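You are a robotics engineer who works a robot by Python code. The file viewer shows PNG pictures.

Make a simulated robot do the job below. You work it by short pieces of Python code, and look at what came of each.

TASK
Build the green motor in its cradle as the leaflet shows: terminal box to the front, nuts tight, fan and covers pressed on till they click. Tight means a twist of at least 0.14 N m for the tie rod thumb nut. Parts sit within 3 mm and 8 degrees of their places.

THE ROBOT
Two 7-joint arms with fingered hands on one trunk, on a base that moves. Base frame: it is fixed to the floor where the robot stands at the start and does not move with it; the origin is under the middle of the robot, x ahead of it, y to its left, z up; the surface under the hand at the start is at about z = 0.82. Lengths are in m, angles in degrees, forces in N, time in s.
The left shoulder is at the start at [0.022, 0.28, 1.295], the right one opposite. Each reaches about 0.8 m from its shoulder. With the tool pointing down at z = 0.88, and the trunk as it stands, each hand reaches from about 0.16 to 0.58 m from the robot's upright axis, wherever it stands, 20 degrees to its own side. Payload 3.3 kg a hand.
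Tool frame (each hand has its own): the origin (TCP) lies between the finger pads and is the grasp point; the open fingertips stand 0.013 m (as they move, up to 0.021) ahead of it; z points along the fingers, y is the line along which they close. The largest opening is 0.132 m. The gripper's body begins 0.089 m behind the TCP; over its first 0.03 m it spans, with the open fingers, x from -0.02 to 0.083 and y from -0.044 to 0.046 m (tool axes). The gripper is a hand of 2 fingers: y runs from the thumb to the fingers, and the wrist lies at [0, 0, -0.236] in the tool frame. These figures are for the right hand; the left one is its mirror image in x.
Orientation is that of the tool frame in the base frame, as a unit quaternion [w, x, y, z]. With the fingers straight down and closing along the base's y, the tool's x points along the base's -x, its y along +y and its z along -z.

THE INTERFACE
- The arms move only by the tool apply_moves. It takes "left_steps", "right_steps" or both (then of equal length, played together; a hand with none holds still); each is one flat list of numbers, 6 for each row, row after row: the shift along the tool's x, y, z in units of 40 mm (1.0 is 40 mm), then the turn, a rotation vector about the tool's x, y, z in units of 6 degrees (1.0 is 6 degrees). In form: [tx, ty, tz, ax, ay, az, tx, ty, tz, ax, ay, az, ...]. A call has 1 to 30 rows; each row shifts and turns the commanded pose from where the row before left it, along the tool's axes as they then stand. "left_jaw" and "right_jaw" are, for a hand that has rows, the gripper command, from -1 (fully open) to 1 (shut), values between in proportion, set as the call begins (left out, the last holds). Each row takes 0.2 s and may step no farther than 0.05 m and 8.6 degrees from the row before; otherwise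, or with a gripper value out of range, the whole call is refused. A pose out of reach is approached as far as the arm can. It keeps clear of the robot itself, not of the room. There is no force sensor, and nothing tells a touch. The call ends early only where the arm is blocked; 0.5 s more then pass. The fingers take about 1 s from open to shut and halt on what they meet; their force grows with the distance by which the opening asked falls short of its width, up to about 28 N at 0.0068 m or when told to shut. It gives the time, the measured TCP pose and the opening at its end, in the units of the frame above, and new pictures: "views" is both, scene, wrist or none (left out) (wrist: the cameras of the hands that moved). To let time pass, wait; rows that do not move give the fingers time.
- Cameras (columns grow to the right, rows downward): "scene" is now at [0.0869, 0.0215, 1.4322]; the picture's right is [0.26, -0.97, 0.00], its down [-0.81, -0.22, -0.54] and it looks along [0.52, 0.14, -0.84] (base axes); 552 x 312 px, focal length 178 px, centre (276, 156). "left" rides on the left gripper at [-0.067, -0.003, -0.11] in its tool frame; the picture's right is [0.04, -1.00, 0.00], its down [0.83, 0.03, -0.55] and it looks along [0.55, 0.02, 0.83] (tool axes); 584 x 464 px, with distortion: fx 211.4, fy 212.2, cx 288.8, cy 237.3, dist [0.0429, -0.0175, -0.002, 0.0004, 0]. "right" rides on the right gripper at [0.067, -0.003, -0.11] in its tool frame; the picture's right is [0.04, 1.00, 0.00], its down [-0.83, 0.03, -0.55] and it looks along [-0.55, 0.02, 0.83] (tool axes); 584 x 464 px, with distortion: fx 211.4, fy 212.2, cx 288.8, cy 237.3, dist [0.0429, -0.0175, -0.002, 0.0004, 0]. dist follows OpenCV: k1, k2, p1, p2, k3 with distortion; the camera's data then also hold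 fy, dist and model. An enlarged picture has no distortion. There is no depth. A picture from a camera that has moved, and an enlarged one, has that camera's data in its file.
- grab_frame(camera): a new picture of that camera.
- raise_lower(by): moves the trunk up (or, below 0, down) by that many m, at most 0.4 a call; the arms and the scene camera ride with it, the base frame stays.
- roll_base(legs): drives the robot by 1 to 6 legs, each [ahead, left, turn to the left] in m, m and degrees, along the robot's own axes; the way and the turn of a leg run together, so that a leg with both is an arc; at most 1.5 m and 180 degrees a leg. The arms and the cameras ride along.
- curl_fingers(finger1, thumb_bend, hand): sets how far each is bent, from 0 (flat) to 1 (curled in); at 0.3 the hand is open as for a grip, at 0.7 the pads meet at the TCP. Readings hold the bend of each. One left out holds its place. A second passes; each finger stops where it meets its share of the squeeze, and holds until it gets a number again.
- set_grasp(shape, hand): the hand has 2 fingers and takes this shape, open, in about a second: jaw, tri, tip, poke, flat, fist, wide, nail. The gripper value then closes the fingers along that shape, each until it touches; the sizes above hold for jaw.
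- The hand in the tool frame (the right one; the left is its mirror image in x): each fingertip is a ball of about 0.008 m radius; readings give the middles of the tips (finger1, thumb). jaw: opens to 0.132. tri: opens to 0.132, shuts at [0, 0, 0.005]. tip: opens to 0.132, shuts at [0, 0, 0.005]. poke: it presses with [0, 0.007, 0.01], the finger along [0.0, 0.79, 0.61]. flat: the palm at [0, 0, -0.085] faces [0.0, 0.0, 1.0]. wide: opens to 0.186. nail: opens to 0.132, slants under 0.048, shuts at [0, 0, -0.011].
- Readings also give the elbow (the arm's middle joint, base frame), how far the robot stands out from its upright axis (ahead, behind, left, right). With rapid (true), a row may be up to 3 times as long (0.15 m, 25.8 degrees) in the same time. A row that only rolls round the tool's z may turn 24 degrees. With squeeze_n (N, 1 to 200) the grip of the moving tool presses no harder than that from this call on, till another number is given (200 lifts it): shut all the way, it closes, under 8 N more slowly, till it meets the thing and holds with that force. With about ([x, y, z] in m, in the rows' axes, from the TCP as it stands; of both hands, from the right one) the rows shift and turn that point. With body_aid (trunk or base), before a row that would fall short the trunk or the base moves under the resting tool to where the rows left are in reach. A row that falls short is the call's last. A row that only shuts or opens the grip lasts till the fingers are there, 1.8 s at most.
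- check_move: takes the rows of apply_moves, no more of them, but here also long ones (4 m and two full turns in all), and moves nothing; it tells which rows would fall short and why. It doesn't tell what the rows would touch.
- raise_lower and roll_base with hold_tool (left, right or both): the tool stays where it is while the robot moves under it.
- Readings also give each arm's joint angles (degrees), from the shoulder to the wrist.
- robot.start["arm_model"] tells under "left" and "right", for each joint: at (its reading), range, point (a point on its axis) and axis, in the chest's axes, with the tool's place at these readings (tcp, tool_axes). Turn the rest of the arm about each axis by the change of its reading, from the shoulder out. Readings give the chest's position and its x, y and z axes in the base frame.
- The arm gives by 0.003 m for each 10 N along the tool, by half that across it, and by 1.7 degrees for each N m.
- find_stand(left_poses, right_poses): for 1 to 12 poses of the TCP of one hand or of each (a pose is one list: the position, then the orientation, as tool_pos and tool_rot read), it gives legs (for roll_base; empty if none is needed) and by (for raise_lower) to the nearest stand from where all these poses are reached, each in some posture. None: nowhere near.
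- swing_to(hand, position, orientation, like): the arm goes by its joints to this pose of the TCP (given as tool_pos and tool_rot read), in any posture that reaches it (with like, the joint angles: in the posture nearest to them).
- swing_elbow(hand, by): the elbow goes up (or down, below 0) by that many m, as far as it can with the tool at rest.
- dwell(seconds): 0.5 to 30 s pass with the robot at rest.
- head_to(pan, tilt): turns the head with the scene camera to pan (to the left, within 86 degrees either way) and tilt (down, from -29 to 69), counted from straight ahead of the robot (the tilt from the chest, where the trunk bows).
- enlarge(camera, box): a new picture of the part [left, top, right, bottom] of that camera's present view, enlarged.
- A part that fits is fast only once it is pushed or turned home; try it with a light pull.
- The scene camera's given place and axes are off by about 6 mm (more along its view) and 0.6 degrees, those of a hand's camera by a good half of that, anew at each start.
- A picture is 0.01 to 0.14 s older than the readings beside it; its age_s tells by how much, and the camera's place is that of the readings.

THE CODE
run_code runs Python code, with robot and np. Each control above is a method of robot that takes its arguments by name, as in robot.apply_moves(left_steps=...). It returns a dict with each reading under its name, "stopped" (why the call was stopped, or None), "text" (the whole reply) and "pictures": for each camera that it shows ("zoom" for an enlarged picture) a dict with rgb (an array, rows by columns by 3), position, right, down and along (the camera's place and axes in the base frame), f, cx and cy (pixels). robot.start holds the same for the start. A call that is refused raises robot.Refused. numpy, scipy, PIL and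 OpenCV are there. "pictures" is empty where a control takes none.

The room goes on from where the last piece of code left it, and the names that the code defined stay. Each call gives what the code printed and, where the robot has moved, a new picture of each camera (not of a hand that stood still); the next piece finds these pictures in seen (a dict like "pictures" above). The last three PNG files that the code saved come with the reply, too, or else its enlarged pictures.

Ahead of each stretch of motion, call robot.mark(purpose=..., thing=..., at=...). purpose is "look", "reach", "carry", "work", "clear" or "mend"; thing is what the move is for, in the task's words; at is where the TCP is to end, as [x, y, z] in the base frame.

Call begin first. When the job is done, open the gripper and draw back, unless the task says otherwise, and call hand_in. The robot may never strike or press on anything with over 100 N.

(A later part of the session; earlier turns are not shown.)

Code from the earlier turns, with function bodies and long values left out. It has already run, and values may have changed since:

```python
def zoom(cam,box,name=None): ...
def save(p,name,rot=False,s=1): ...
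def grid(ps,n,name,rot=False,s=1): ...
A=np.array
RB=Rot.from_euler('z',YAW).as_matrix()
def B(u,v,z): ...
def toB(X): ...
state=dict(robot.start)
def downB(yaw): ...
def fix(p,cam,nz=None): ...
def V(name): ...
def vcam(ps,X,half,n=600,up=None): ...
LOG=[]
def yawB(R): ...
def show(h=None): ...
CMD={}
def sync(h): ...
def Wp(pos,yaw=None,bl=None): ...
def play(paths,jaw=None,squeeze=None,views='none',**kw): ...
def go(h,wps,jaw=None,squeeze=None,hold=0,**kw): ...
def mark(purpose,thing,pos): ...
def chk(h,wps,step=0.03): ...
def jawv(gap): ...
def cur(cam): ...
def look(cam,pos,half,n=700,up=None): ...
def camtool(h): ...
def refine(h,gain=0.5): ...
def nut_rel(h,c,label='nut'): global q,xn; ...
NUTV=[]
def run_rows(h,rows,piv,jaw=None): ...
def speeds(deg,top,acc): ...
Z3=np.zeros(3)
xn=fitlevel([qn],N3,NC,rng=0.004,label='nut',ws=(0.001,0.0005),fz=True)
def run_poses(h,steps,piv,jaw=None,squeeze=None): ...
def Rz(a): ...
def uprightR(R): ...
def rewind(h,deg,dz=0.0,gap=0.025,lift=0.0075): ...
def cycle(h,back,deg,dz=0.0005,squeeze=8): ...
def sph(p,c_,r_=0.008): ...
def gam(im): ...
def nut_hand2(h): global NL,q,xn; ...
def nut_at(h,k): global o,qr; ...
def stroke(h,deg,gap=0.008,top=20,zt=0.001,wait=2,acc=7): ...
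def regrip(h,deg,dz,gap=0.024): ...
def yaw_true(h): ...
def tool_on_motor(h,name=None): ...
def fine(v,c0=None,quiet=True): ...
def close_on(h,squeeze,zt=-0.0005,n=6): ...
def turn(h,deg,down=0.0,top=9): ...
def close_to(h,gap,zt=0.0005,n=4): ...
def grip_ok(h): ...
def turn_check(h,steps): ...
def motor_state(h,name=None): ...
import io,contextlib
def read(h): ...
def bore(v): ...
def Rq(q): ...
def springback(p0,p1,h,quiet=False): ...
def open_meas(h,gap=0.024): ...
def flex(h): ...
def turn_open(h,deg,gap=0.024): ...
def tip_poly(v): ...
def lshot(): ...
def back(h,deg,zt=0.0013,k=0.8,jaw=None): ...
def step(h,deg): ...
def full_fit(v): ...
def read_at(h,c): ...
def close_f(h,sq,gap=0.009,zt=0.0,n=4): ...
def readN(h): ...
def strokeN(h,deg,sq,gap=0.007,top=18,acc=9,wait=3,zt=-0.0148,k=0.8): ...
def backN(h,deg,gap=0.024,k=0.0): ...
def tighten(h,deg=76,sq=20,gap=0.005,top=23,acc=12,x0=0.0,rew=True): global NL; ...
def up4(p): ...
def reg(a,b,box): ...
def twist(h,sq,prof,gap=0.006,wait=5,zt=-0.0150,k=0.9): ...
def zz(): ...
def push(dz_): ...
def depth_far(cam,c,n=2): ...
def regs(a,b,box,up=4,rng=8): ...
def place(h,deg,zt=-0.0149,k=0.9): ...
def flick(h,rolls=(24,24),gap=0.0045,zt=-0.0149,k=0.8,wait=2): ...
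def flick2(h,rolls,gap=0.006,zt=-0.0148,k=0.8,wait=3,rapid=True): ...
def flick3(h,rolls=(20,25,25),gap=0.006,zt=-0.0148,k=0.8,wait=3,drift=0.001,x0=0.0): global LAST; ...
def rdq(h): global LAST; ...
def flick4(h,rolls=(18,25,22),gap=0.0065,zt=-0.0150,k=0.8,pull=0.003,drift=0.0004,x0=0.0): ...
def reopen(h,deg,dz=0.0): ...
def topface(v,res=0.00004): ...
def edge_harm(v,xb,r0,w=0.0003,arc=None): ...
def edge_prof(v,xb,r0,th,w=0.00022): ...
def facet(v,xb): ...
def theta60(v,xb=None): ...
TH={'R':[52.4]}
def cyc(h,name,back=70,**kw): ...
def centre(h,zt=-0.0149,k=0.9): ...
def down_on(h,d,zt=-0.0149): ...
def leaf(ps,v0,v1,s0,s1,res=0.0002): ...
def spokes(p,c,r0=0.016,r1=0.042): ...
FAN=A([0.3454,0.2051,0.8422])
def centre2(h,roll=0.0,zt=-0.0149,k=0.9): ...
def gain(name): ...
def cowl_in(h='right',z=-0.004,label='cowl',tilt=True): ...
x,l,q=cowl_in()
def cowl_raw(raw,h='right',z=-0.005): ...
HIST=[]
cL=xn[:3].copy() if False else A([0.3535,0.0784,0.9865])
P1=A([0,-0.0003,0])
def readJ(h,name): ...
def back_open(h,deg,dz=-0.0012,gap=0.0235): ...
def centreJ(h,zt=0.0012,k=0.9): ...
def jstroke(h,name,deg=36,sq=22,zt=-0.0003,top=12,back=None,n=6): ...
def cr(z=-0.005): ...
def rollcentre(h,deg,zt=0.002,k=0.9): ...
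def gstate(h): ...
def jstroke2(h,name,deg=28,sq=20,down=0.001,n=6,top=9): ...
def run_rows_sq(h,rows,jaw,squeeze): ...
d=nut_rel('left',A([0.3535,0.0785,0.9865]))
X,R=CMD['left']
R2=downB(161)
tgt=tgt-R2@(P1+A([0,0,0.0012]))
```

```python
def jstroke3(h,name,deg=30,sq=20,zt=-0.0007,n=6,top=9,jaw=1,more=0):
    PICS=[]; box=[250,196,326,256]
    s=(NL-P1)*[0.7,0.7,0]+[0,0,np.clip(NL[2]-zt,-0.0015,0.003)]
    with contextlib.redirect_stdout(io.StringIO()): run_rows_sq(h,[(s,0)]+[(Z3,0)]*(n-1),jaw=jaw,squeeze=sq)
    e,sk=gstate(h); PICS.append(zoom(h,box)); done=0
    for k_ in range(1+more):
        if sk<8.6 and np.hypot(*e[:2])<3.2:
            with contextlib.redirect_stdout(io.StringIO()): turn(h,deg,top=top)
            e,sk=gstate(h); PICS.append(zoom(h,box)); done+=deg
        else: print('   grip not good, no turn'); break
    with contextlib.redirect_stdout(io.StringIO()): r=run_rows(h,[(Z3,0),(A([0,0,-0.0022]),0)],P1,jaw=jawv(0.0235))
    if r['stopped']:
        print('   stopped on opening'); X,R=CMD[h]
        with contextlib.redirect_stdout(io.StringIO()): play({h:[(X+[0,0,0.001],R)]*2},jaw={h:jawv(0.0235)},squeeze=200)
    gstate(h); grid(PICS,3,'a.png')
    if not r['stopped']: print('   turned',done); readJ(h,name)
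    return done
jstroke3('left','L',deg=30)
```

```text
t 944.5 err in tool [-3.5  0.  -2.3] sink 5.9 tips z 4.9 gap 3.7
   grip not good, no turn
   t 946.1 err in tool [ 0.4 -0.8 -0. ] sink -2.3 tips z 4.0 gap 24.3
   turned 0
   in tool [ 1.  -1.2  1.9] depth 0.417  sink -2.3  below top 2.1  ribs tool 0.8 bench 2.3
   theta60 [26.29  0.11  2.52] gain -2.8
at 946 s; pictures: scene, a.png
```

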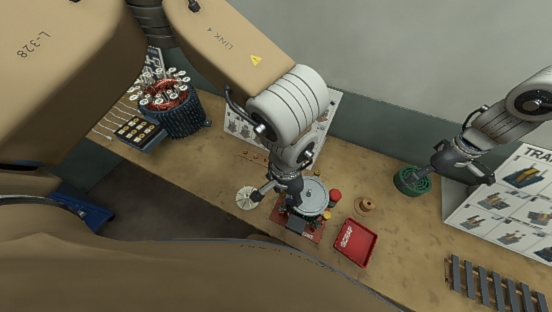

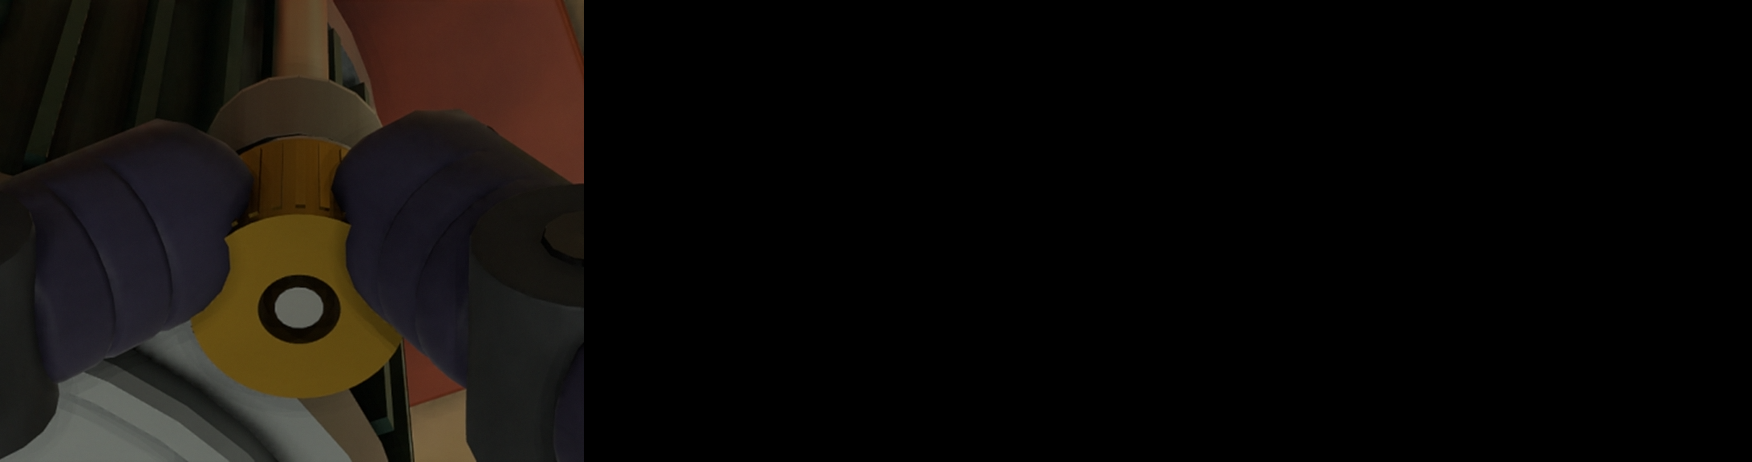

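```python
rows_=[]
for i in range(0,60):
    a=HIST[i]
    if a[1]=='?': continue
    v=NUTV[i]; d_,lat,xb=full_fit(v); 
    # hand yaw from the view's own 'up' axis
    rt=toB(v['right']); rows_.append((i,a[1],a[2],a[3],a[4],a[5],a[6],a[7]))
prev={}
for i,n_,d_,th,e_,q_,az,hh in rows_:
    if n_ in prev and i<45:
        d0,T0=prev[n_]; est=T0+(d_-d0)*360; T=th+60*np.round((est-th)/60)
    elif n_ in prev: T0=prev[n_][1]; T=T0-((T0-th+8)%60-8)
    else: T=th; est=T
    prev[n_]=(d_,T); off=3.7 if n_=='L' else -1.7
    print('%2d %s d %.3f T %8.1f (est %5.1f) q %.1f az %5.0f rel45 %.1f'%(i,n_,d_,T,T-est if i<45 else 0,q_,az,(T-(az+off))%45))
```

```text
0 R d 4.425 T     19.1 (est   0.0) q 2.7 az    84 rel45 26.6
 1 R d 3.984 T   -130.6 (est   9.0) q 2.2 az   -66 rel45 26.8
 2 R d 3.528 T   -303.1 (est  -8.3) q 2.5 az   122 rel45 26.8
 3 R d 3.537 T   -302.9 (est  -3.1) q 2.6 az    90 rel45 14.1
 4 R d 2.647 T   -622.5 (est   1.0) q 2.3 az   125 rel45 19.5
 5 R d 2.664 T   -622.7 (est  -6.6) q 2.9 az    89 rel45 10.0
 6 R d 1.846 T   -936.6 (est -19.3) q 2.6 az   124 rel45 20.7
 7 R d 1.841 T   -936.6 (est   1.9) q 2.7 az    92 rel45 7.9
 8 R d 0.965 T  -1253.7 (est  -1.8) q 2.6 az   125 rel45 18.3
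 9 R d 0.965 T  -1253.9 (est  -0.3) q 2.8 az    64 rel45 33.4
10 R d 0.543 T  -1402.9 (est   3.0) q 2.8 az   -74 rel45 22.4
11 R d 0.425 T  -1444.5 (est   0.8) q 2.3 az  -115 rel45 22.0
12 R d 0.422 T  -1444.4 (est   1.4) q 2.2 az  -115 rel45 22.0
13 R d 0.433 T  -1442.6 (est  -2.2) q 2.6 az   -78 rel45 32.4
14 R d 0.429 T  -1442.4 (est   1.5) q 2.8 az   -78 rel45 32.5
15 R d 0.432 T  -1442.1 (est  -0.8) q 2.7 az   -78 rel45 32.8
16 R d 0.431 T  -1442.4 (est   0.1) q 2.8 az   -78 rel45 32.5
17 R d 0.403 T  -1452.3 (est   0.3) q 2.1 az   -79 rel45 23.2
18 R d 0.318 T  -1482.6 (est   0.5) q 2.7 az  -109 rel45 23.3
19 R d 0.198 T  -1524.8 (est   1.0) q 2.3 az  -151 rel45 22.5
20 R d 0.202 T  -1524.4 (est  -1.3) q 2.3 az   -79 rel45 41.6
21 R d -0.035 T  -1608.8 (est   1.0) q 2.4 az  -145 rel45 23.1
22 R d -0.062 T  -1636.3 (est -17.6) q 0.5 az   -91 rel45 31.4
23 R d 0.093 T  -1562.2 (est  18.0) q 2.2 az   -98 rel45 22.0
24 R d 0.092 T  -1562.1 (est   0.6) q 2.6 az   -98 rel45 22.4
25 R d 5.990 T    575.3 (est  14.1) q 2.1 az    78 rel45 4.2
26 L d 3.531 T     13.5 (est   0.0) q 2.0 az  -103 rel45 23.2
27 L d 3.548 T     13.5 (est  -6.4) q 2.2 az   169 rel45 20.6
28 L d 2.784 T   -254.4 (est   7.2) q 2.8 az  -103 rel45 25.0
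29 L d 2.792 T   -254.4 (est  -2.8) q 2.2 az   170 rel45 22.3
30 L d 2.098 T   -523.6 (est -19.4) q 2.6 az  -103 rel45 25.8
31 L d 2.082 T   -523.6 (est   5.9) q 2.1 az   170 rel45 22.3
32 L d 1.362 T   -793.2 (est -10.6) q 2.8 az  -103 rel45 25.8
33 L d 1.362 T   -793.4 (est  -0.1) q 2.1 az   168 rel45 25.3
34 L d 0.657 T  -1044.6 (est   2.7) q 2.4 az   -88 rel45 29.8
35 B d 4.454 T     50.4 (est   0.0) q 2.8 az    90 rel45 6.9
36 B d 3.592 T   -270.4 (est -10.6) q 2.6 az   136 rel45 0.1
37 B d 3.574 T   -270.5 (est   6.6) q 1.9 az    55 rel45 36.0
38 B d 2.791 T   -545.9 (est   6.5) q 2.8 az   137 rel45 38.8
39 B d 2.806 T   -545.8 (est  -5.5) q 2.5 az    54 rel45 31.6
40 B d 2.079 T   -816.5 (est  -8.8) q 2.9 az   137 rel45 38.4
41 B d 2.070 T   -816.3 (est   3.4) q 2.4 az    56 rel45 29.4
42 B d 1.352 T  -1082.5 (est  -8.0) q 2.5 az   137 rel45 42.4
43 B d 1.355 T  -1082.7 (est  -1.2) q 2.8 az    55 rel45 33.9
44 B d 0.582 T  -1357.9 (est   3.3) q 2.6 az   138 rel45 36.0
45 B d 0.573 T  -1356.7 (est   0.0) q 2.8 az  -136 rel45 41.1
46 B d 0.451 T  -1401.4 (est   0.0) q 2.6 az  -178 rel45 38.4
47 B d 0.405 T  -1443.1 (est   0.0) q 2.2 az   140 rel45 38.3
48 B d 0.379 T  -1443.9 (est   0.0) q 2.3 az  -140 rel45 2.5
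49 B d 0.368 T  -1491.8 (est   0.0) q 2.8 az   177 rel45 42.5
50 B d 0.405 T  -1495.6 (est   0.0) q 2.5 az   177 rel45 38.9
51 B d 0.285 T  -1495.7 (est   0.0) q 2.9 az  -140 rel45 41.3
52 B d 0.253 T  -1498.5 (est   0.0) q 2.8 az  -140 rel45 38.5
53 B d 0.183 T  -1524.7 (est   0.0) q 1.9 az  -170 rel45 41.7
54 B d 0.256 T  -1567.4 (est   0.0) q 2.7 az   148 rel45 41.1
55 B d 0.258 T  -1567.4 (est   0.0) q 2.7 az   148 rel45 41.1
56 B d 0.258 T  -1567.4 (est   0.0) q 2.8 az   148 rel45 41.1
57 B d 0.257 T  -1567.4 (est   0.0) q 2.7 az   148 rel45 41.1
58 B d 0.259 T  -1567.4 (est   0.0) q 2.7 az   148 rel45 41.1
59 B d 0.364 T  -1568.7 (est   0.0) q 2.6 az  -139 rel45 11.7
at 946 s; pictures: none, as the robot has not moved
```

```python
TT={'L':-1233.7}; VAL={'L':(-1233.7-137.8)%45}
def readT(h,name,quiet=False):
    read(h); th=theta60(NUTV[-1]); T0=TT[name]; T=T0-((T0-th[0]+10)%60-10); y_=yawB(camtool(h)[1])
    lag=(T-y_-VAL[name]+22.5)%45-22.5
    print('   T %.1f gain %.1f (e %.2f q %.1f) yaw %.1f lag %.1f'%(T,T0-T,th[1],th[2],y_,lag))
    if th[2]>1.8: TT[name]=T
    return lag
def rollto(h,yaw,zt=0.0015,k=0.9):
    deg=(yaw-yawB(CMD[h][1])+180)%360-180
    s=(NL-P1)*[k,k,0]+[0,0,(NL[2]-zt)*k]; X,R=CMD[h]; P=X+R@P1; v=np.cumsum(speeds(deg,8.4,6)) if abs(deg)>0.3 else A([0.]); n=len(v)
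    with contextlib.redirect_stdout(io.StringIO()): run_poses(h,[(P+R@s*min(1,(i+1)/2 if n>1 else 1),R@Rz(-a_)) for i,a_ in enumerate(v)],P1)
def closeJ(h,sq=20,zt=-0.0007,n=6):
    s=(NL-P1)*[0.7,0.7,0]+[0,0,np.clip(NL[2]-zt,-0.0015,0.003)]
    with contextlib.redirect_stdout(io.StringIO()): run_rows_sq(h,[(s,0)]+[(Z3,0)]*(n-1),jaw=1,squeeze=sq)
    e,sk=gstate(h); return sk<8.6 and np.hypot(*e[:2])<3.0
def turnJ(h,deg,top=9):
    with contextlib.redirect_stdout(io.StringIO()): turn(h,deg,top=top)
    e,sk=gstate(h); return sk<8.6 and np.hypot(*e[:2])<3.0
def openJ(h,lift=0.0022):
    with contextlib.redirect_stdout(io.StringIO()): r=run_rows(h,[(Z3,0),(A([0,0,-lift]),0)] if lift else [(Z3,0)],P1,jaw=jawv(0.0235))
    if r['stopped']:
        print('   stopped on opening'); X,R=CMD[h]
        with contextlib.redirect_stdout(io.StringIO()): play({h:[(X+[0,0,0.001],R)]*2},jaw={h:jawv(0.0235)},squeeze=200)
    return not r['stopped']
refine('left',1.0); rollto('left',138.5); readT('left','L')
PIC=[]
ok=closeJ('left'); PIC.append(zoom('left',[250,196,326,256]))
if ok:
    ok=turnJ('left',22); PIC.append(zoom('left',[250,196,326,256])); held=cur('left')
if ok: readT('left','L')
else: openJ('left'); readT('left','L')
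print(ok); grid(PIC,2,'a.png')
```

```text
in tool [0.8 0.5 1.2] depth 0.418  sink -2.3  below top 2.8  ribs tool 11.8 bench 2.0
   T -1234.0 gain 0.3 (e 0.06 q 2.4) yaw 138.4 lag -0.9
   t 949.1 err in tool [-1.5 -0.6 -2.7] sink 7.2 tips z 5.4 gap 2.2
   t 950.4 err in tool [ 6.6  2.8 -2.1] sink 12.8 tips z 3.6 gap 0.3
   in tool [-0.6  0.4  2. ] depth 0.404  sink -2.3  below top 2.8  ribs tool 9.8 bench 1.8
   T -1234.2 gain 0.2 (e 0.21 q 2.5) yaw 116.3 lag 21.0
False
at 952 s; pictures: scene, left, a.png
```

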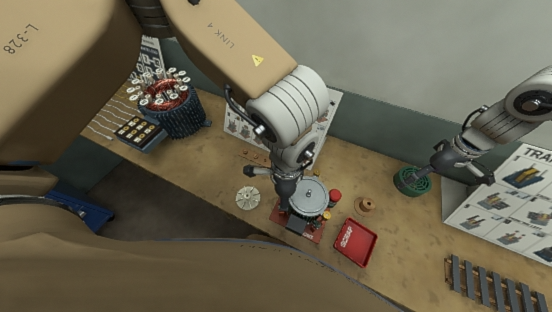

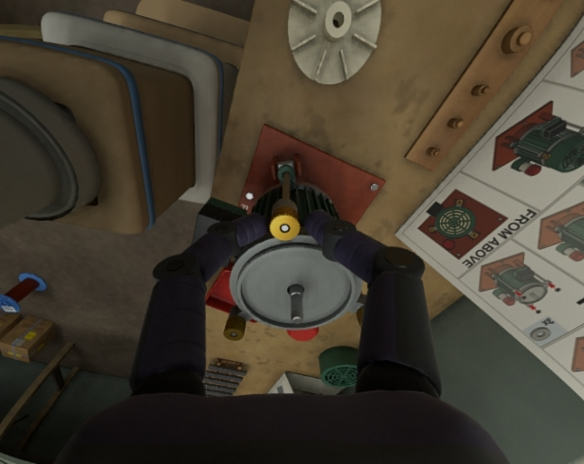

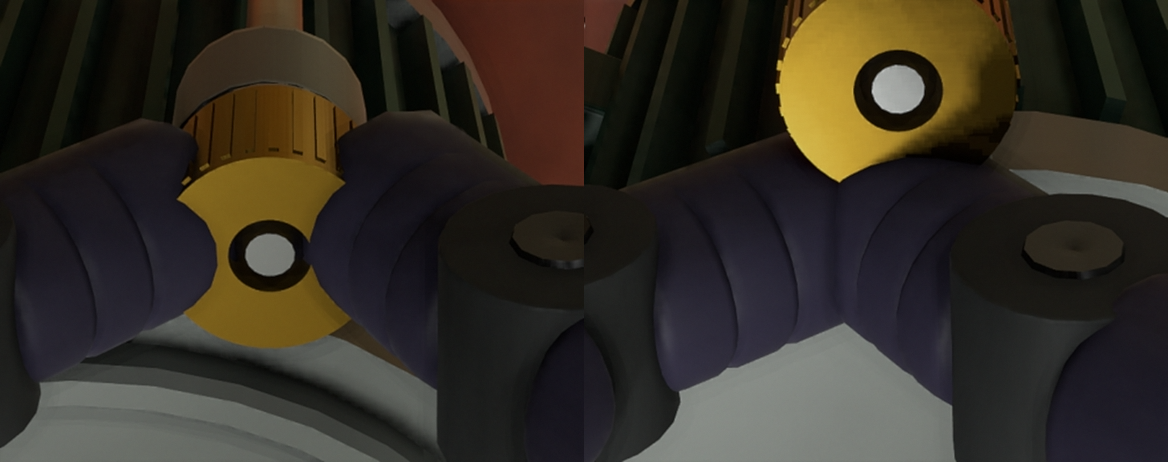

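```python
ims=[]
for nm in ['x4_left','l64','l65','l66','l67']:
    p_=vcam(V(nm),B(0.353,0.078,0.862),0.022,380); ims.append(gam(p_['rgb']))
for nm in ['x3_left','x4_left','l60','l63','l64']:
    p_=vcam(V(nm),B(0.459,0.02,0.862),0.022,380); ims.append(gam(p_['rgb']))
grid(ims,5,'a.png')
save(gam(look('left',(0.353,0.078,0.862),0.025,700)['rgb']),'b.png')
```

```text
at 952 s; pictures: a.png, b.png
```

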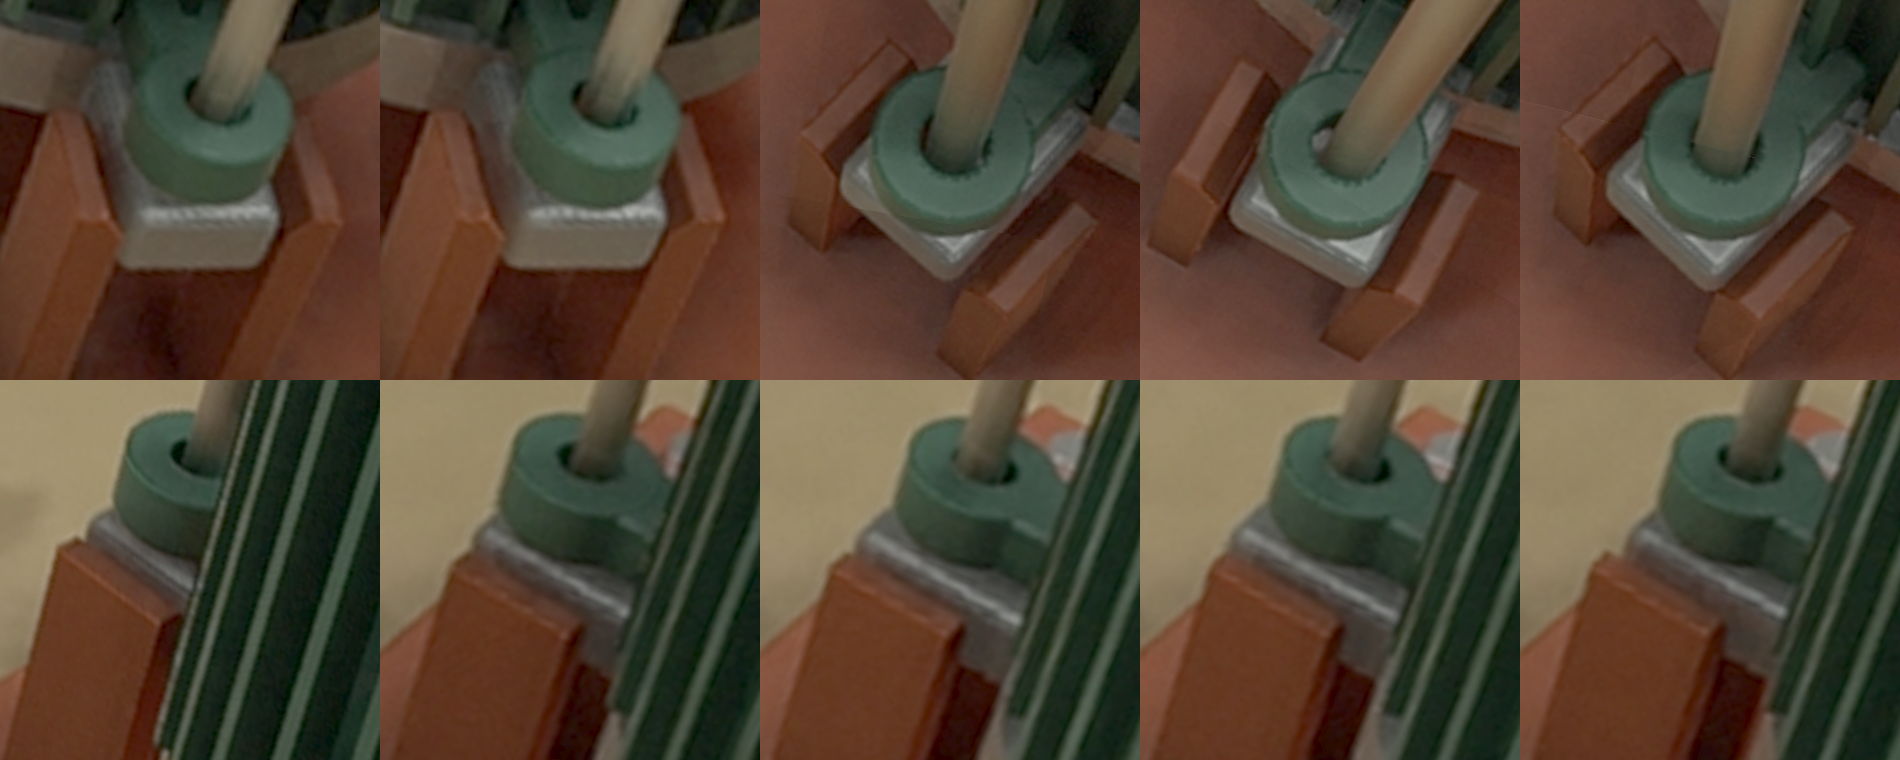

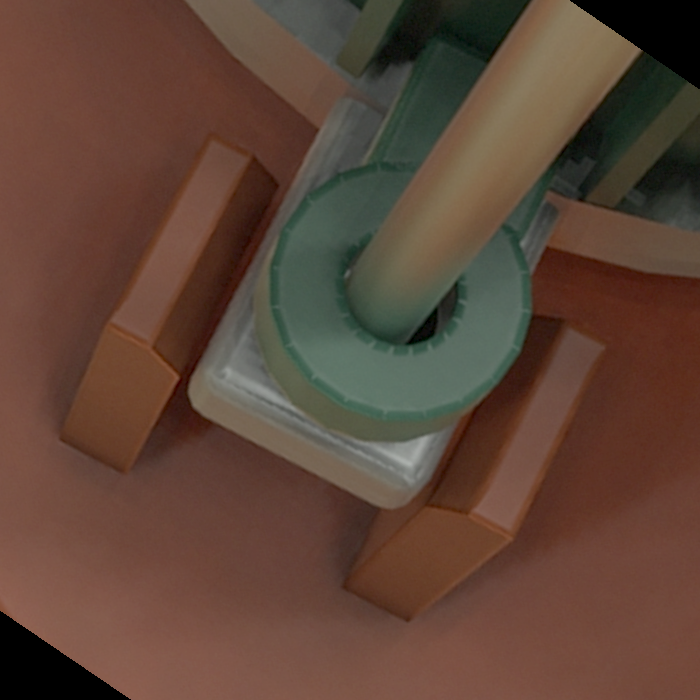

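```python
mark('clear','thumb nut',(FAN[0],FAN[1],0.875))
refine('left',1.0); X,R=CMD['left']; p=toB(X)
wps=[Wp((p[0],p[1],1.016),R,0.012),Wp((0.346,0.185,1.0),112.5,0.04),Wp((FAN[0],FAN[1],0.875),112.5)]
r=chk('left',wps+[Wp((FAN[0],FAN[1],0.84),112.5)])
if 'short' not in r['text'].split('\n')[0]:
    go('left',wps,jaw=jawv(0.034),squeeze=200,vmax=0.04); refine('left',1.0)
    cR=A([0.3558,-0.0440,0.986]); TT['R']=-1584.9; VAL['R']=22.5; TT['B']=-1569.1; VAL['B']=38.5
    mark('reach','thumb nut',(cR[0],cR[1],0.9875))
    wps=[Wp((0.43,-0.11,1.03),88,0.05),Wp((cR[0],cR[1],1.02),102,0.012),Wp((cR[0],cR[1],1.007),102)]
    r=chk('right',wps+[Wp((cR[0],cR[1],0.985),102),Wp((cR[0],cR[1],0.985),30)])
    if 'short' not in r['text'].split('\n')[0]:
        go('right',wps,jaw=jawv(0.024),squeeze=200,vmax=0.04,vend=0.008); refine('right',1.0)
        d=nut_rel('right',cR); save(q,'a.png')
```

```text
10 rows: every row is in reach
left err mm [ 0.12 -0.15 -1.3 ] deg [-0.17  0.15  0.14]
left B [0.3455 0.2049 0.8737] yaw 112.64 lean [-0.15 -0.17] gap 0.0332 q [  93.   13. -127.  117.  -55.  -14.   20.] tips [-0.0001  0.0248  0.0035  0.0004 -0.0244  0.0051] t 954.3
25 rows: every row is in reach
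right err mm [-0.54  0.9   1.1 ] deg [-0.09 -0.4  -0.08]
right B [ 0.3553 -0.0431  1.0081] yaw 101.92 lean [ 0.4  -0.09] gap 0.0231 q [ 109.    1. -104.  127.  -69.    7.   34.] tips [-0.0001  0.0199  0.005  -0.0005 -0.0213  0.005 ] t 957.2
nut c [ 0.355  -0.0427  0.9859] lean,yaw [0. 0. 0.] med 0.01 inl 1.00 n 237
   nut top - TCP [-0.0005  0.0002 -0.0217] tool [-0.0003  0.0005  0.0217] tips [[-0.0001, 0.0199, 0.005], [-0.0005, -0.0213, 0.005]]
at 957 s; pictures: scene, right, left, a.png
```

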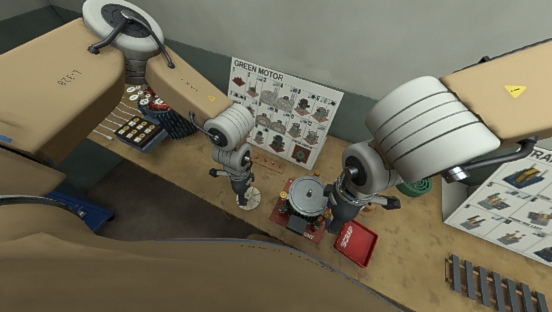

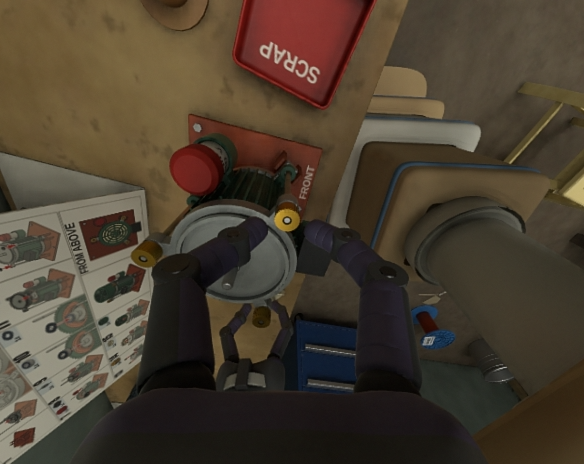

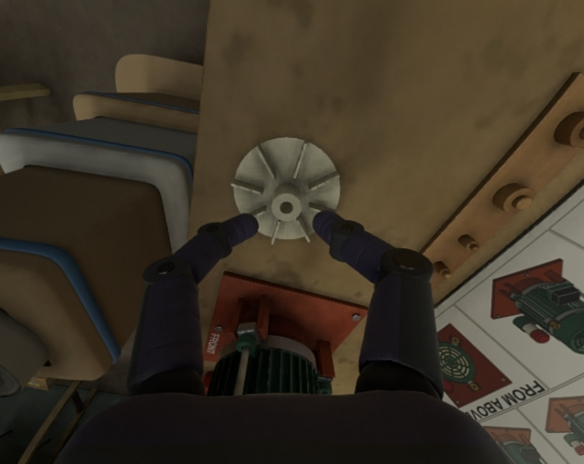

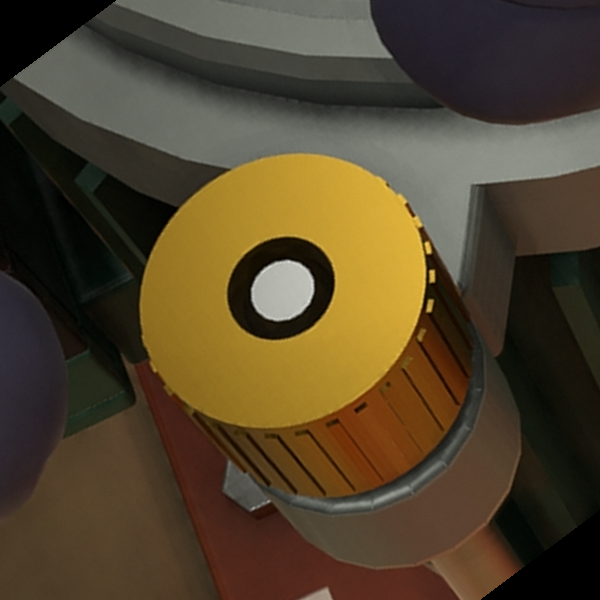

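```python
P1=A([0,0.0002,0])
def descendJ(h,d,zt=0.0012):
    X,R=CMD[h]; nl=R.T@RB@d; s=R@((nl-P1)*[1,1,0]); dz=R@A([0,0,nl[2]-zt])
    with contextlib.redirect_stdout(io.StringIO()): play({h:[(X+s+dz*f_,R) for f_ in (0.3,0.7,0.93,1.0)]})
def tightenJ(h,name,ymin,sq=20,zt=-0.0007,stop=9.0):
    global held
    PIC=[]; ok=closeJ(h,sq,zt); PIC.append(zoom(h,[250,196,326,256])); lag=0
    if ok: lag=readT(h,name); ok=abs(NL[0])<0.0022
    while ok and lag<stop:
        step=min(float(np.clip(13-max(lag,0),4,13)),yawB(CMD[h][1])-ymin)
        if step<3: break
        ok=turnJ(h,step,top=7)
        if ok: lag=readT(h,name); ok=abs(NL[0])<0.0028
    PIC.append(zoom(h,[250,196,326,256])); held=cur(h); grid(PIC,2,'a.png')
    return ok,lag
descendJ('right',d); lag=readT('right','R')
if abs(lag)<5 and np.hypot(*(NL-P1)[:2])<0.0018:
    mark('work','thumb nut',(cR[0],cR[1],0.988))
    ok,lag=tightenJ('right','R',ymin=22)
    if openJ('right',lift=0): springback(held,cur('right'),'right')
    readT('right','R'); print(ok)
```

```text
in tool [ 0.3 -0.3  2. ] depth 0.206  sink -3.6  below top 3.0  ribs tool 11.2 bench 5.0
   T -1579.0 gain -5.9 (e 0.04 q 2.6) yaw 101.9 lag 6.6
at 959 s; pictures: scene, right, 3800_zoom.png
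```

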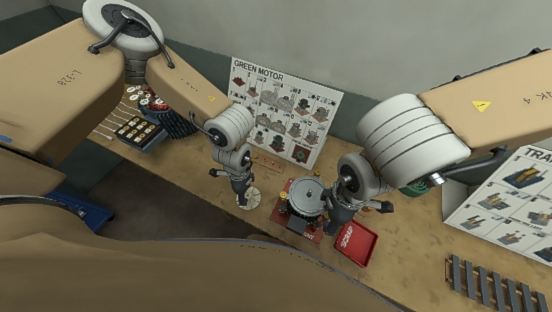

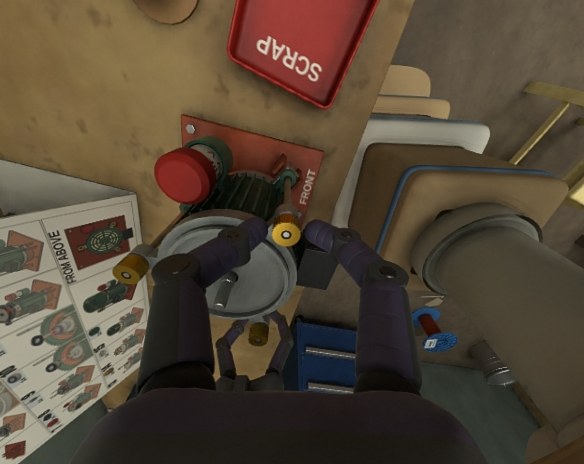

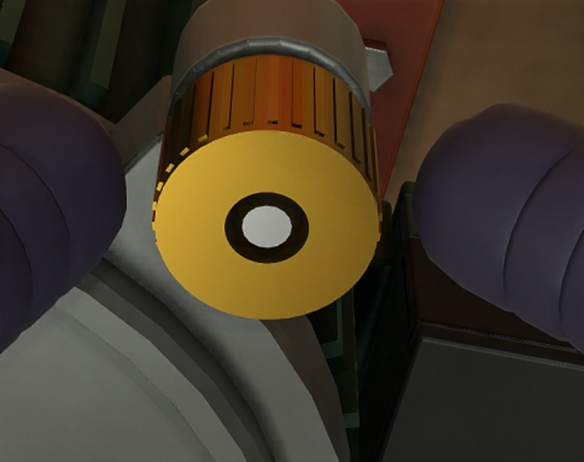

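```python
mark('work','thumb nut',(cR[0],cR[1],0.988))
ok,lag=tightenJ('right','R',ymin=22,zt=-0.0003)
if openJ('right',lift=0): springback(held,cur('right'),'right')
readT('right','R'); print(ok)
```

```text
t 961.1 err in tool [ 0.2 -0.1 -2.5] sink 6.4 tips z 4.3 gap 5.0
   in tool [-0.9  0.   1.7] depth 0.132  sink 6.4  below top 2.6  ribs tool 9.1 bench 4.0
   T -1580.0 gain 1.0 (e -0.09 q 2.8) yaw 102.1 lag 5.4
   t 962.0 err in tool [-1.  -0.4 -1.7] sink 7.5 tips z 4.9 gap 5.1
   in tool [-0.1  0.4  1.3] depth 0.114  sink 7.5  below top 3.6  ribs tool 11.0 bench 10.8
   T -1585.2 gain 5.2 (e 0.05 q 2.4) yaw 95.1 lag 7.2
   t 962.9 err in tool [ 5.5  1.4 -4.3] sink 5.0 tips z 5.3 gap 6.9
spring-back: shift mm [ 2.1   3.62 -5.38] turn deg [ 0.3   -0.091 -0.06 ] n 285 res 0.07 -> twist 0.035 N m
   in tool [ 5.7  1.5 -4.7] depth 0.318  sink -2.8  below top 11.0  ribs tool 5.3 bench 0.1
   T -1607.9 gain 22.7 (e -0.12 q 0.6) yaw 88.5 lag -8.9
False
at 965 s; pictures: scene, right, a.png
```

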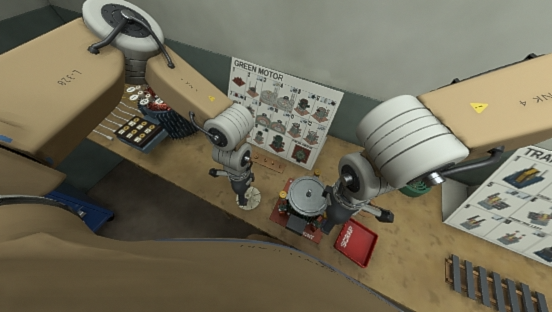

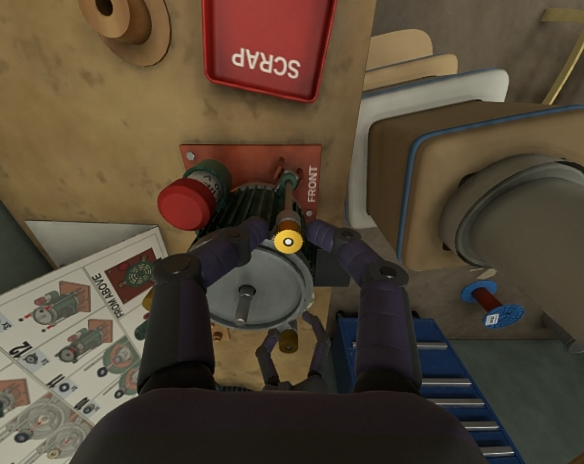

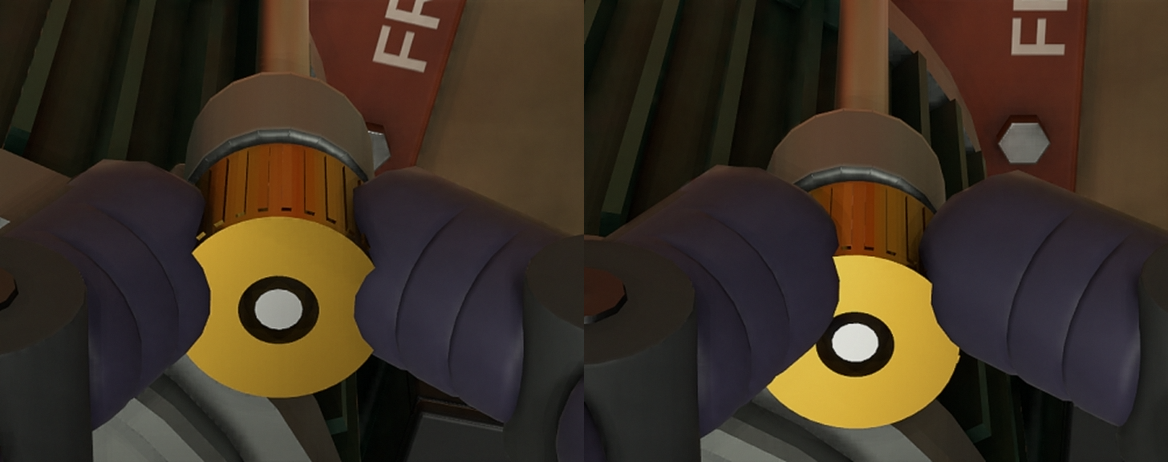

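```python
show('right'); print(toB(CMD['right'][0]))
d=nut_rel('right',A([0.355,-0.043,0.986])); 
X,R=camtool('right'); pf=fix(zoom('right',[255,212,325,272]),'right'); v=vcam([pf],B(*(xn[:3]-[0,0,0.004])),0.014,600,up=R@A([-1,0,-1.])); d_,lat,xb=full_fit(v); print(d_,theta60(v,xb)); save(v,'a.png')
```

```text
right B [ 0.3568 -0.0439  0.9843] yaw 88.50 lean [ 0.16 -0.02] gap 0.0225 q [ 104.    1. -106.  126.  -70.    2.   46.] tips [ 0.0002  0.0196  0.007   0.0002 -0.0199  0.0057] t 964.8
[ 0.3555 -0.0429  0.985 ]
nut c [ 0.3545 -0.0423  0.9865] lean,yaw [ 0.  0. -0.] med 0.01 inl 1.00 n 236
   nut top - TCP [-0.0014  0.0031  0.0015] tool [-0.003   0.0014 -0.0015] tips [[0.0002, 0.0196, 0.007], [0.0002, -0.0199, 0.0057]]
0.4066556138268759 (np.float64(36.576068602007496), np.float64(0.2922999183697854), np.float64(2.87277144098564))
at 965 s; pictures: a.png
```

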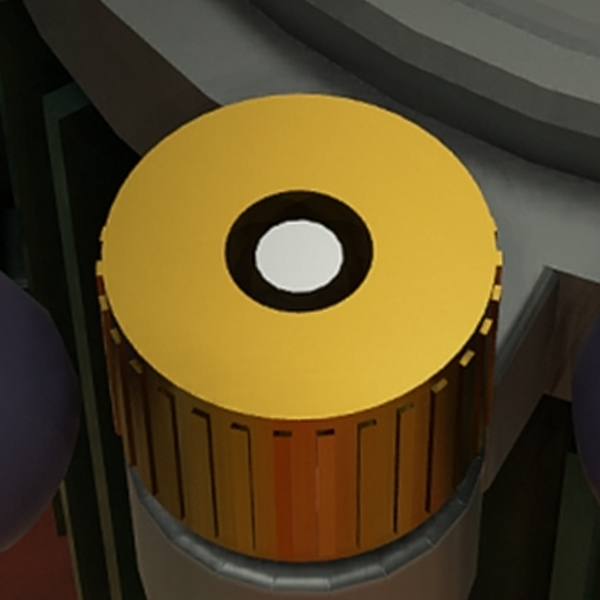

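```python
print(len(NUTV))
ims=[NUTV[52]['rgb'],NUTV[54]['rgb']]
idx=[]
for i in range(179,len(NUTV)):
    d_,lat,xb=full_fit(NUTV[i]); th=theta60(NUTV[i],xb); print(i,'d %.3f lat %.3f'%(d_,lat),np.round(th,1),np.round(xb[:3],4))
grid([NUTV[i]['rgb'] for i in (52,54,180,181,len(NUTV)-4,len(NUTV)-3,len(NUTV)-2,len(NUTV)-1)],4,'a.png',s=0.75)
```

```text
196
179 d 0.322 lat 0.001 [53.   0.2  2.2] [0.3545 0.0778 0.9862]
180 d 0.262 lat -0.008 [51.2  0.2  2.2] [0.3548 0.0783 0.9853]
181 d 0.272 lat -0.009 [25.3 -0.   2.5] [0.3537 0.0802 0.9857]
182 d 1.319 lat -1.436 [41.3 -0.2  0.5] [0.3522 0.0864 0.9906]
183 d 0.398 lat -0.004 [26.6  0.   2.3] [0.3552 0.078  0.9867]
184 d 0.397 lat -0.002 [23.4 -0.   2.4] [0.3539 0.0766 0.9854]
185 d 0.396 lat -0.000 [23.4  0.   2.4] [0.354  0.0775 0.9874]
186 d 0.393 lat -0.001 [23.5  0.3  2.5] [0.3531 0.0775 0.9865]
187 d -0.014 lat -0.010 [49.9  0.   1.3] [0.3546 0.0787 0.9959]
188 d 0.268 lat -0.003 [23.5  0.4  2.3] [0.3531 0.0772 0.987 ]
189 d 0.417 lat 0.006 [26.3  0.1  2.5] [0.3537 0.0783 0.9855]
190 d 0.418 lat 0.002 [26.   0.1  2.4] [0.3554 0.077  0.9849]
191 d 0.404 lat 0.000 [25.8  0.2  2.5] [0.353  0.0778 0.9866]
192 d 0.206 lat 0.000 [41.   0.   2.6] [ 0.3552 -0.0415  0.9855]
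193 d 0.132 lat -0.001 [40.  -0.1  2.8] [ 0.3552 -0.0428  0.9848]
194 d 0.114 lat -0.018 [34.8  0.   2.4] [ 0.3558 -0.0426  0.9864]
195 d 0.318 lat 0.039 [12.1 -0.1  0.6] [ 0.3541 -0.0509  0.9897]
at 965 s; pictures: a.png
```

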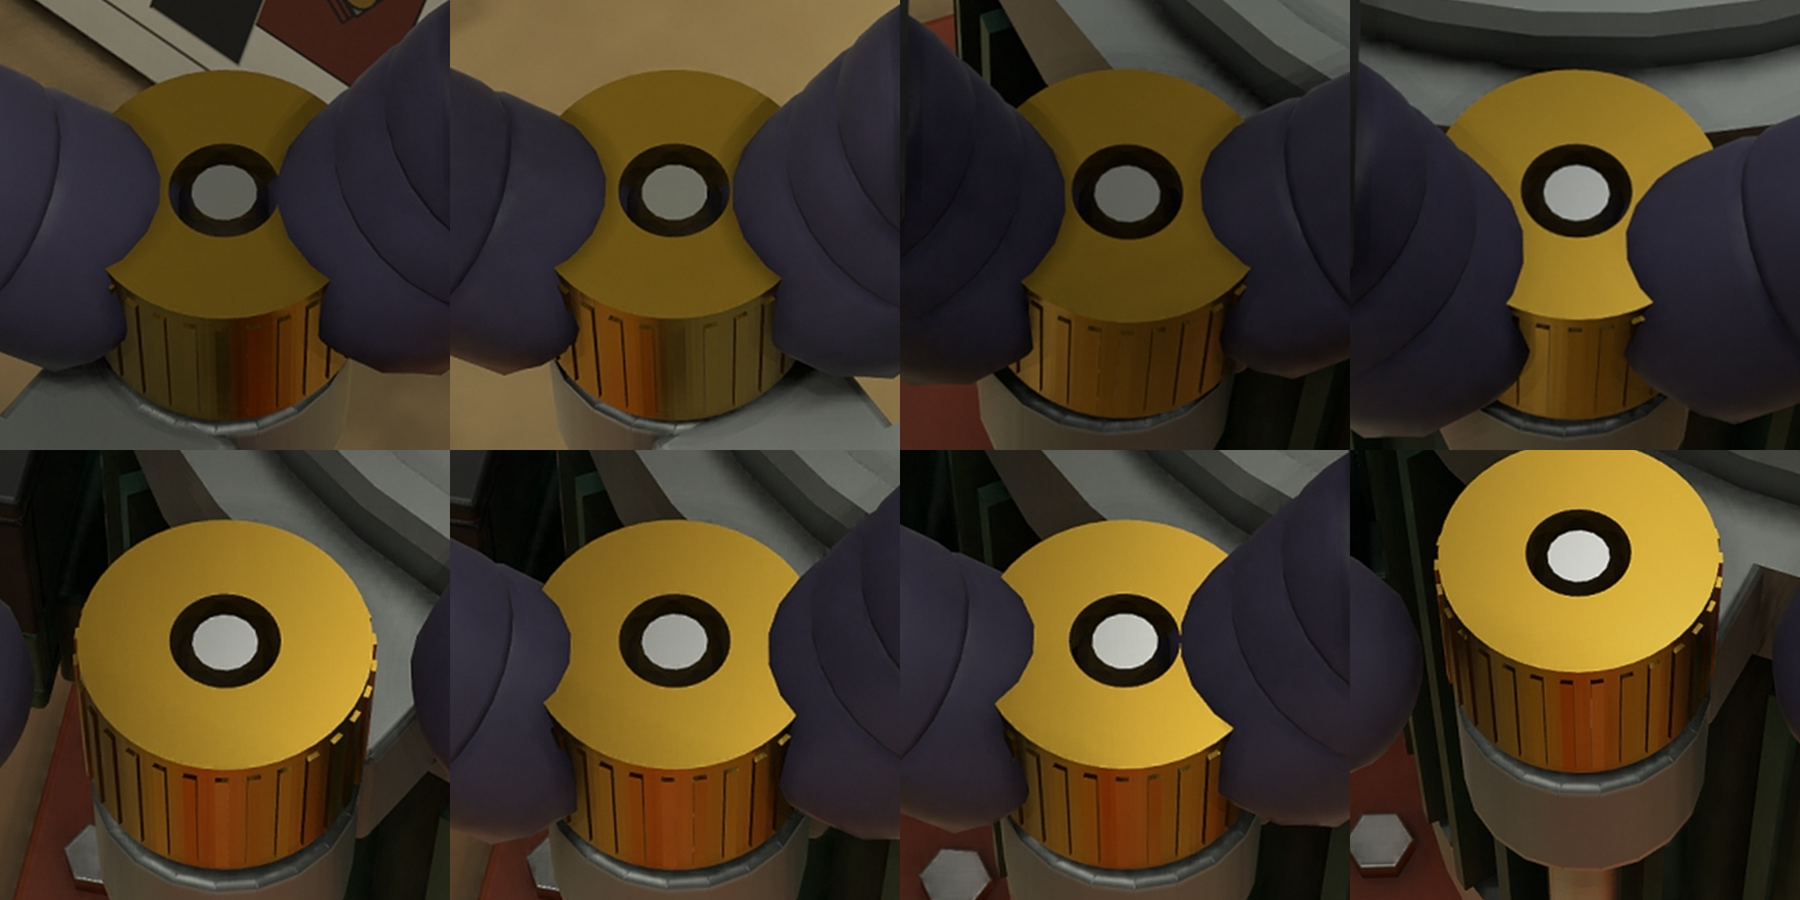

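```python
TT['R']=-1583.4
def padgap(v):
    """innermost pad edge each side of the nut's axis, mm, from a NUTV picture"""
    im=v['rgb'].astype(float); out=[]
    band=im[215:300]; purple=(band[...,2]>band[...,1]*1.08)&(band[...,2]>band[...,0]*0.95)
    for sl,sg in ((slice(0,262),-1),(slice(338,600),1)):
        cols=np.where(purple[:,sl].sum(0)>=6)[0]
        out.append(np.nan if len(cols)==0 else ((300-cols.max()) if sg<0 else (cols.min()+38))*0.014/300*1e3*0.97)
    return np.round(out,1)
print([padgap(NUTV[i]) for i in (52,54,180,193,194)])
refine('right',1.0); X,R=CMD['right']; NL=R.T@RB@d
with contextlib.redirect_stdout(io.StringIO()): play({'right':[(X+R@((NL-P1)*[0.8,0.8,0])+[0,0,0.0042],R)]})
read('right'); rollto('right',103.5,zt=0.0027); lag=readT('right','R'); show('right')
```

```text
[array([2.3, 1.9]), array([2.7, 2.8]), array([2.7, 3. ]), array([6.5, 5.8]), array([5.7, 2. ])]
   in tool [-0.3  0.1  2. ] depth 0.407  sink -2.8  below top 4.3  ribs tool 7.3 bench 0.6
   in tool [0.1 0.1 2.4] depth 0.293  sink -2.8  below top 3.9  ribs tool 4.4 bench 0.8
   T -1583.2 gain -0.2 (e -0.02 q 2.7) yaw 103.4 lag 0.9
right B [ 0.3547 -0.0416  0.9872] yaw 103.51 lean [ 0.08 -0.24] gap 0.0227 q [ 105.    0. -106.  125.  -69.    3.   32.] tips [ 0.0002  0.0196  0.007   0.0002 -0.0199  0.0057] t 966.4
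at 967 s; pictures: scene, right, 3825_zoom.png, 3827_zoom.png
```

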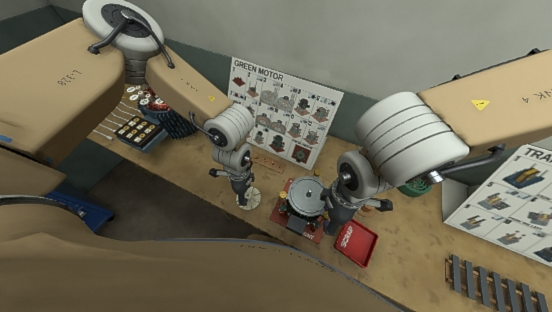

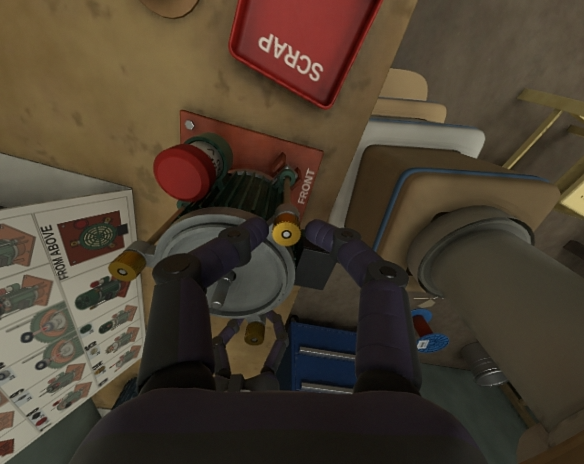

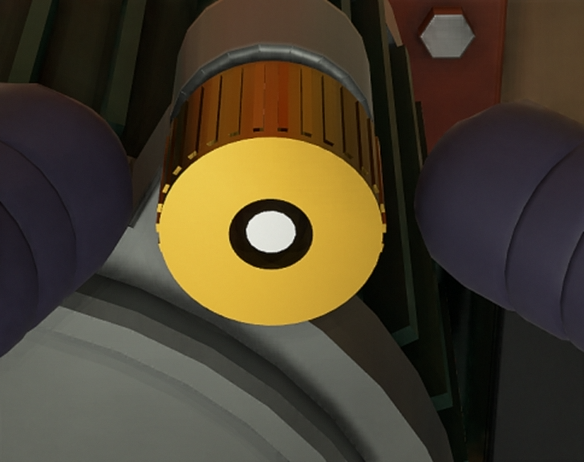

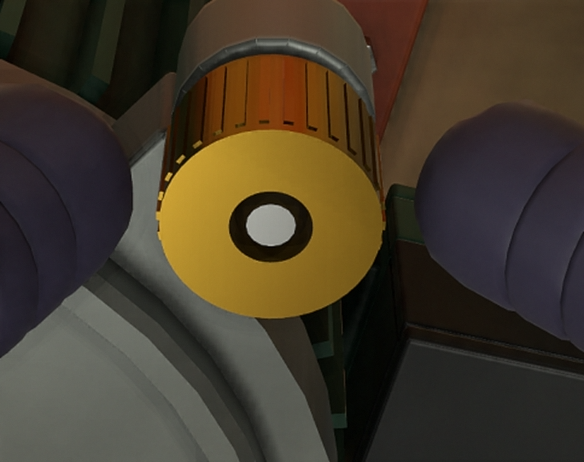

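```python
def closeK(h,sq=20,down=0.0018):
    with contextlib.redirect_stdout(io.StringIO()): run_rows_sq(h,[(Z3,0)]*4+[(A([0,0,down/3]),0)]*3,jaw=1,squeeze=sq)
    e,sk=gstate(h); return sk<8.8 and np.hypot(*e[:2])<3.0
ok=closeK('right')
if not ok: openJ('right')
lag=readT('right','R'); print(ok,padgap(NUTV[-1])); save(NUTV[-1],'a.png')
```

```text
t 971.6 err in tool [-1.2  0.8 -2.9] sink 5.8 tips z 3.3 gap 9.1
   in tool [0.2 0.7 4.2] depth 0.313  sink 5.8  below top -0.9  ribs tool 4.0 bench 0.9
   T -1583.1 gain -0.1 (e 0.41 q 2.5) yaw 103.5 lag 0.9
True [2.4 2.3]
at 972 s; pictures: scene, right, a.png
```

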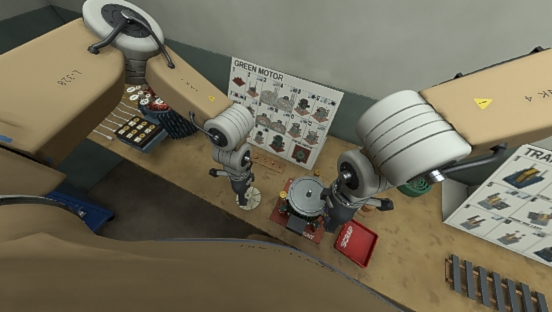

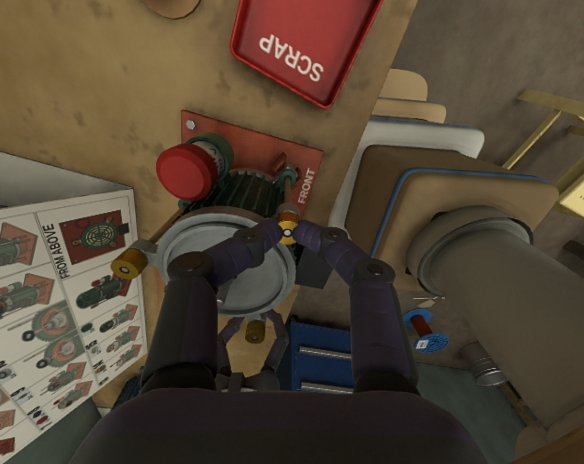

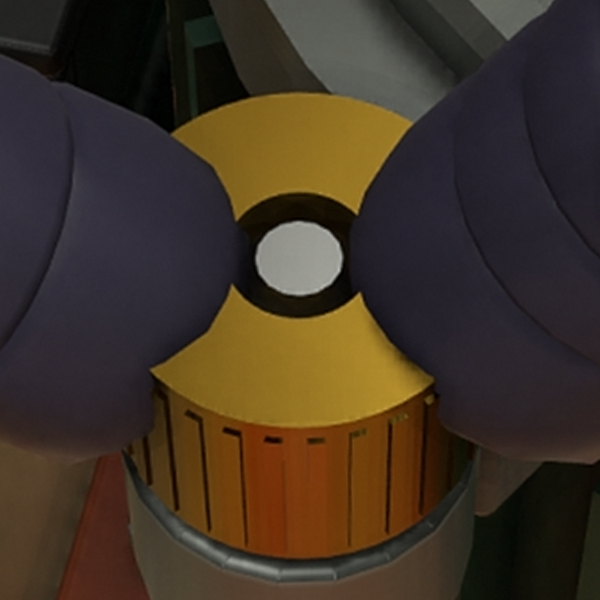

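```python
def stepsJ(h,name,ymin,lag,stop=6.5,reach=10.5,down=0.001):
    global held
    ok=True; first=True
    while ok and lag<stop:
        step=min(float(np.clip(reach-max(lag,0),3,reach)),yawB(CMD[h][1])-ymin)
        if step<2.5: break
        with contextlib.redirect_stdout(io.StringIO()): turn(h,step,down=down if first else 0.0,top=7)
        first=False; e,sk=gstate(h); ok=sk<8.8 and np.hypot(*e[:2])<3.2
        if ok: lag=readT(h,name); pg=padgap(NUTV[-1]); print('   pads',pg); ok=abs(NL[0])<0.0025 and NL[2]<0.0058
    held=cur(h); return ok,lag
ok,lag=stepsJ('right','R',24,lag)
pic=NUTV[-1]
if not ok or lag>=6.5:
    if openJ('right',lift=0): springback(held,cur('right'),'right')
    readT('right','R')
print(ok,lag); grid([pic,NUTV[-1]],2,'a.png')
```

```text
t 972.5 err in tool [ 0.2 -0.3 -3. ] sink 5.8 tips z 3.4 gap 9.4
   in tool [-0.3  0.6  2.6] depth 0.308  sink 5.8  below top 0.9  ribs tool 1.1 bench 0.7
   T -1583.3 gain 0.2 (e -0.03 q 2.7) yaw 94.9 lag 9.3
   pads [2.2 2.1]
spring-back: shift mm [-0.42 -0.13 -3.06] turn deg [-0.029  0.22  -1.051] n 330 res 0.06 -> twist 0.618 N m
   in tool [-0.4  0.1 -0.4] depth 0.270  sink -2.7  below top 5.4  ribs tool 2.4 bench 1.1
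   T -1582.9 gain -0.4 (e 0.08 q 2.4) yaw 94.1 lag 10.5
True 9.338272998970751
at 975 s; pictures: scene, right, a.png
```

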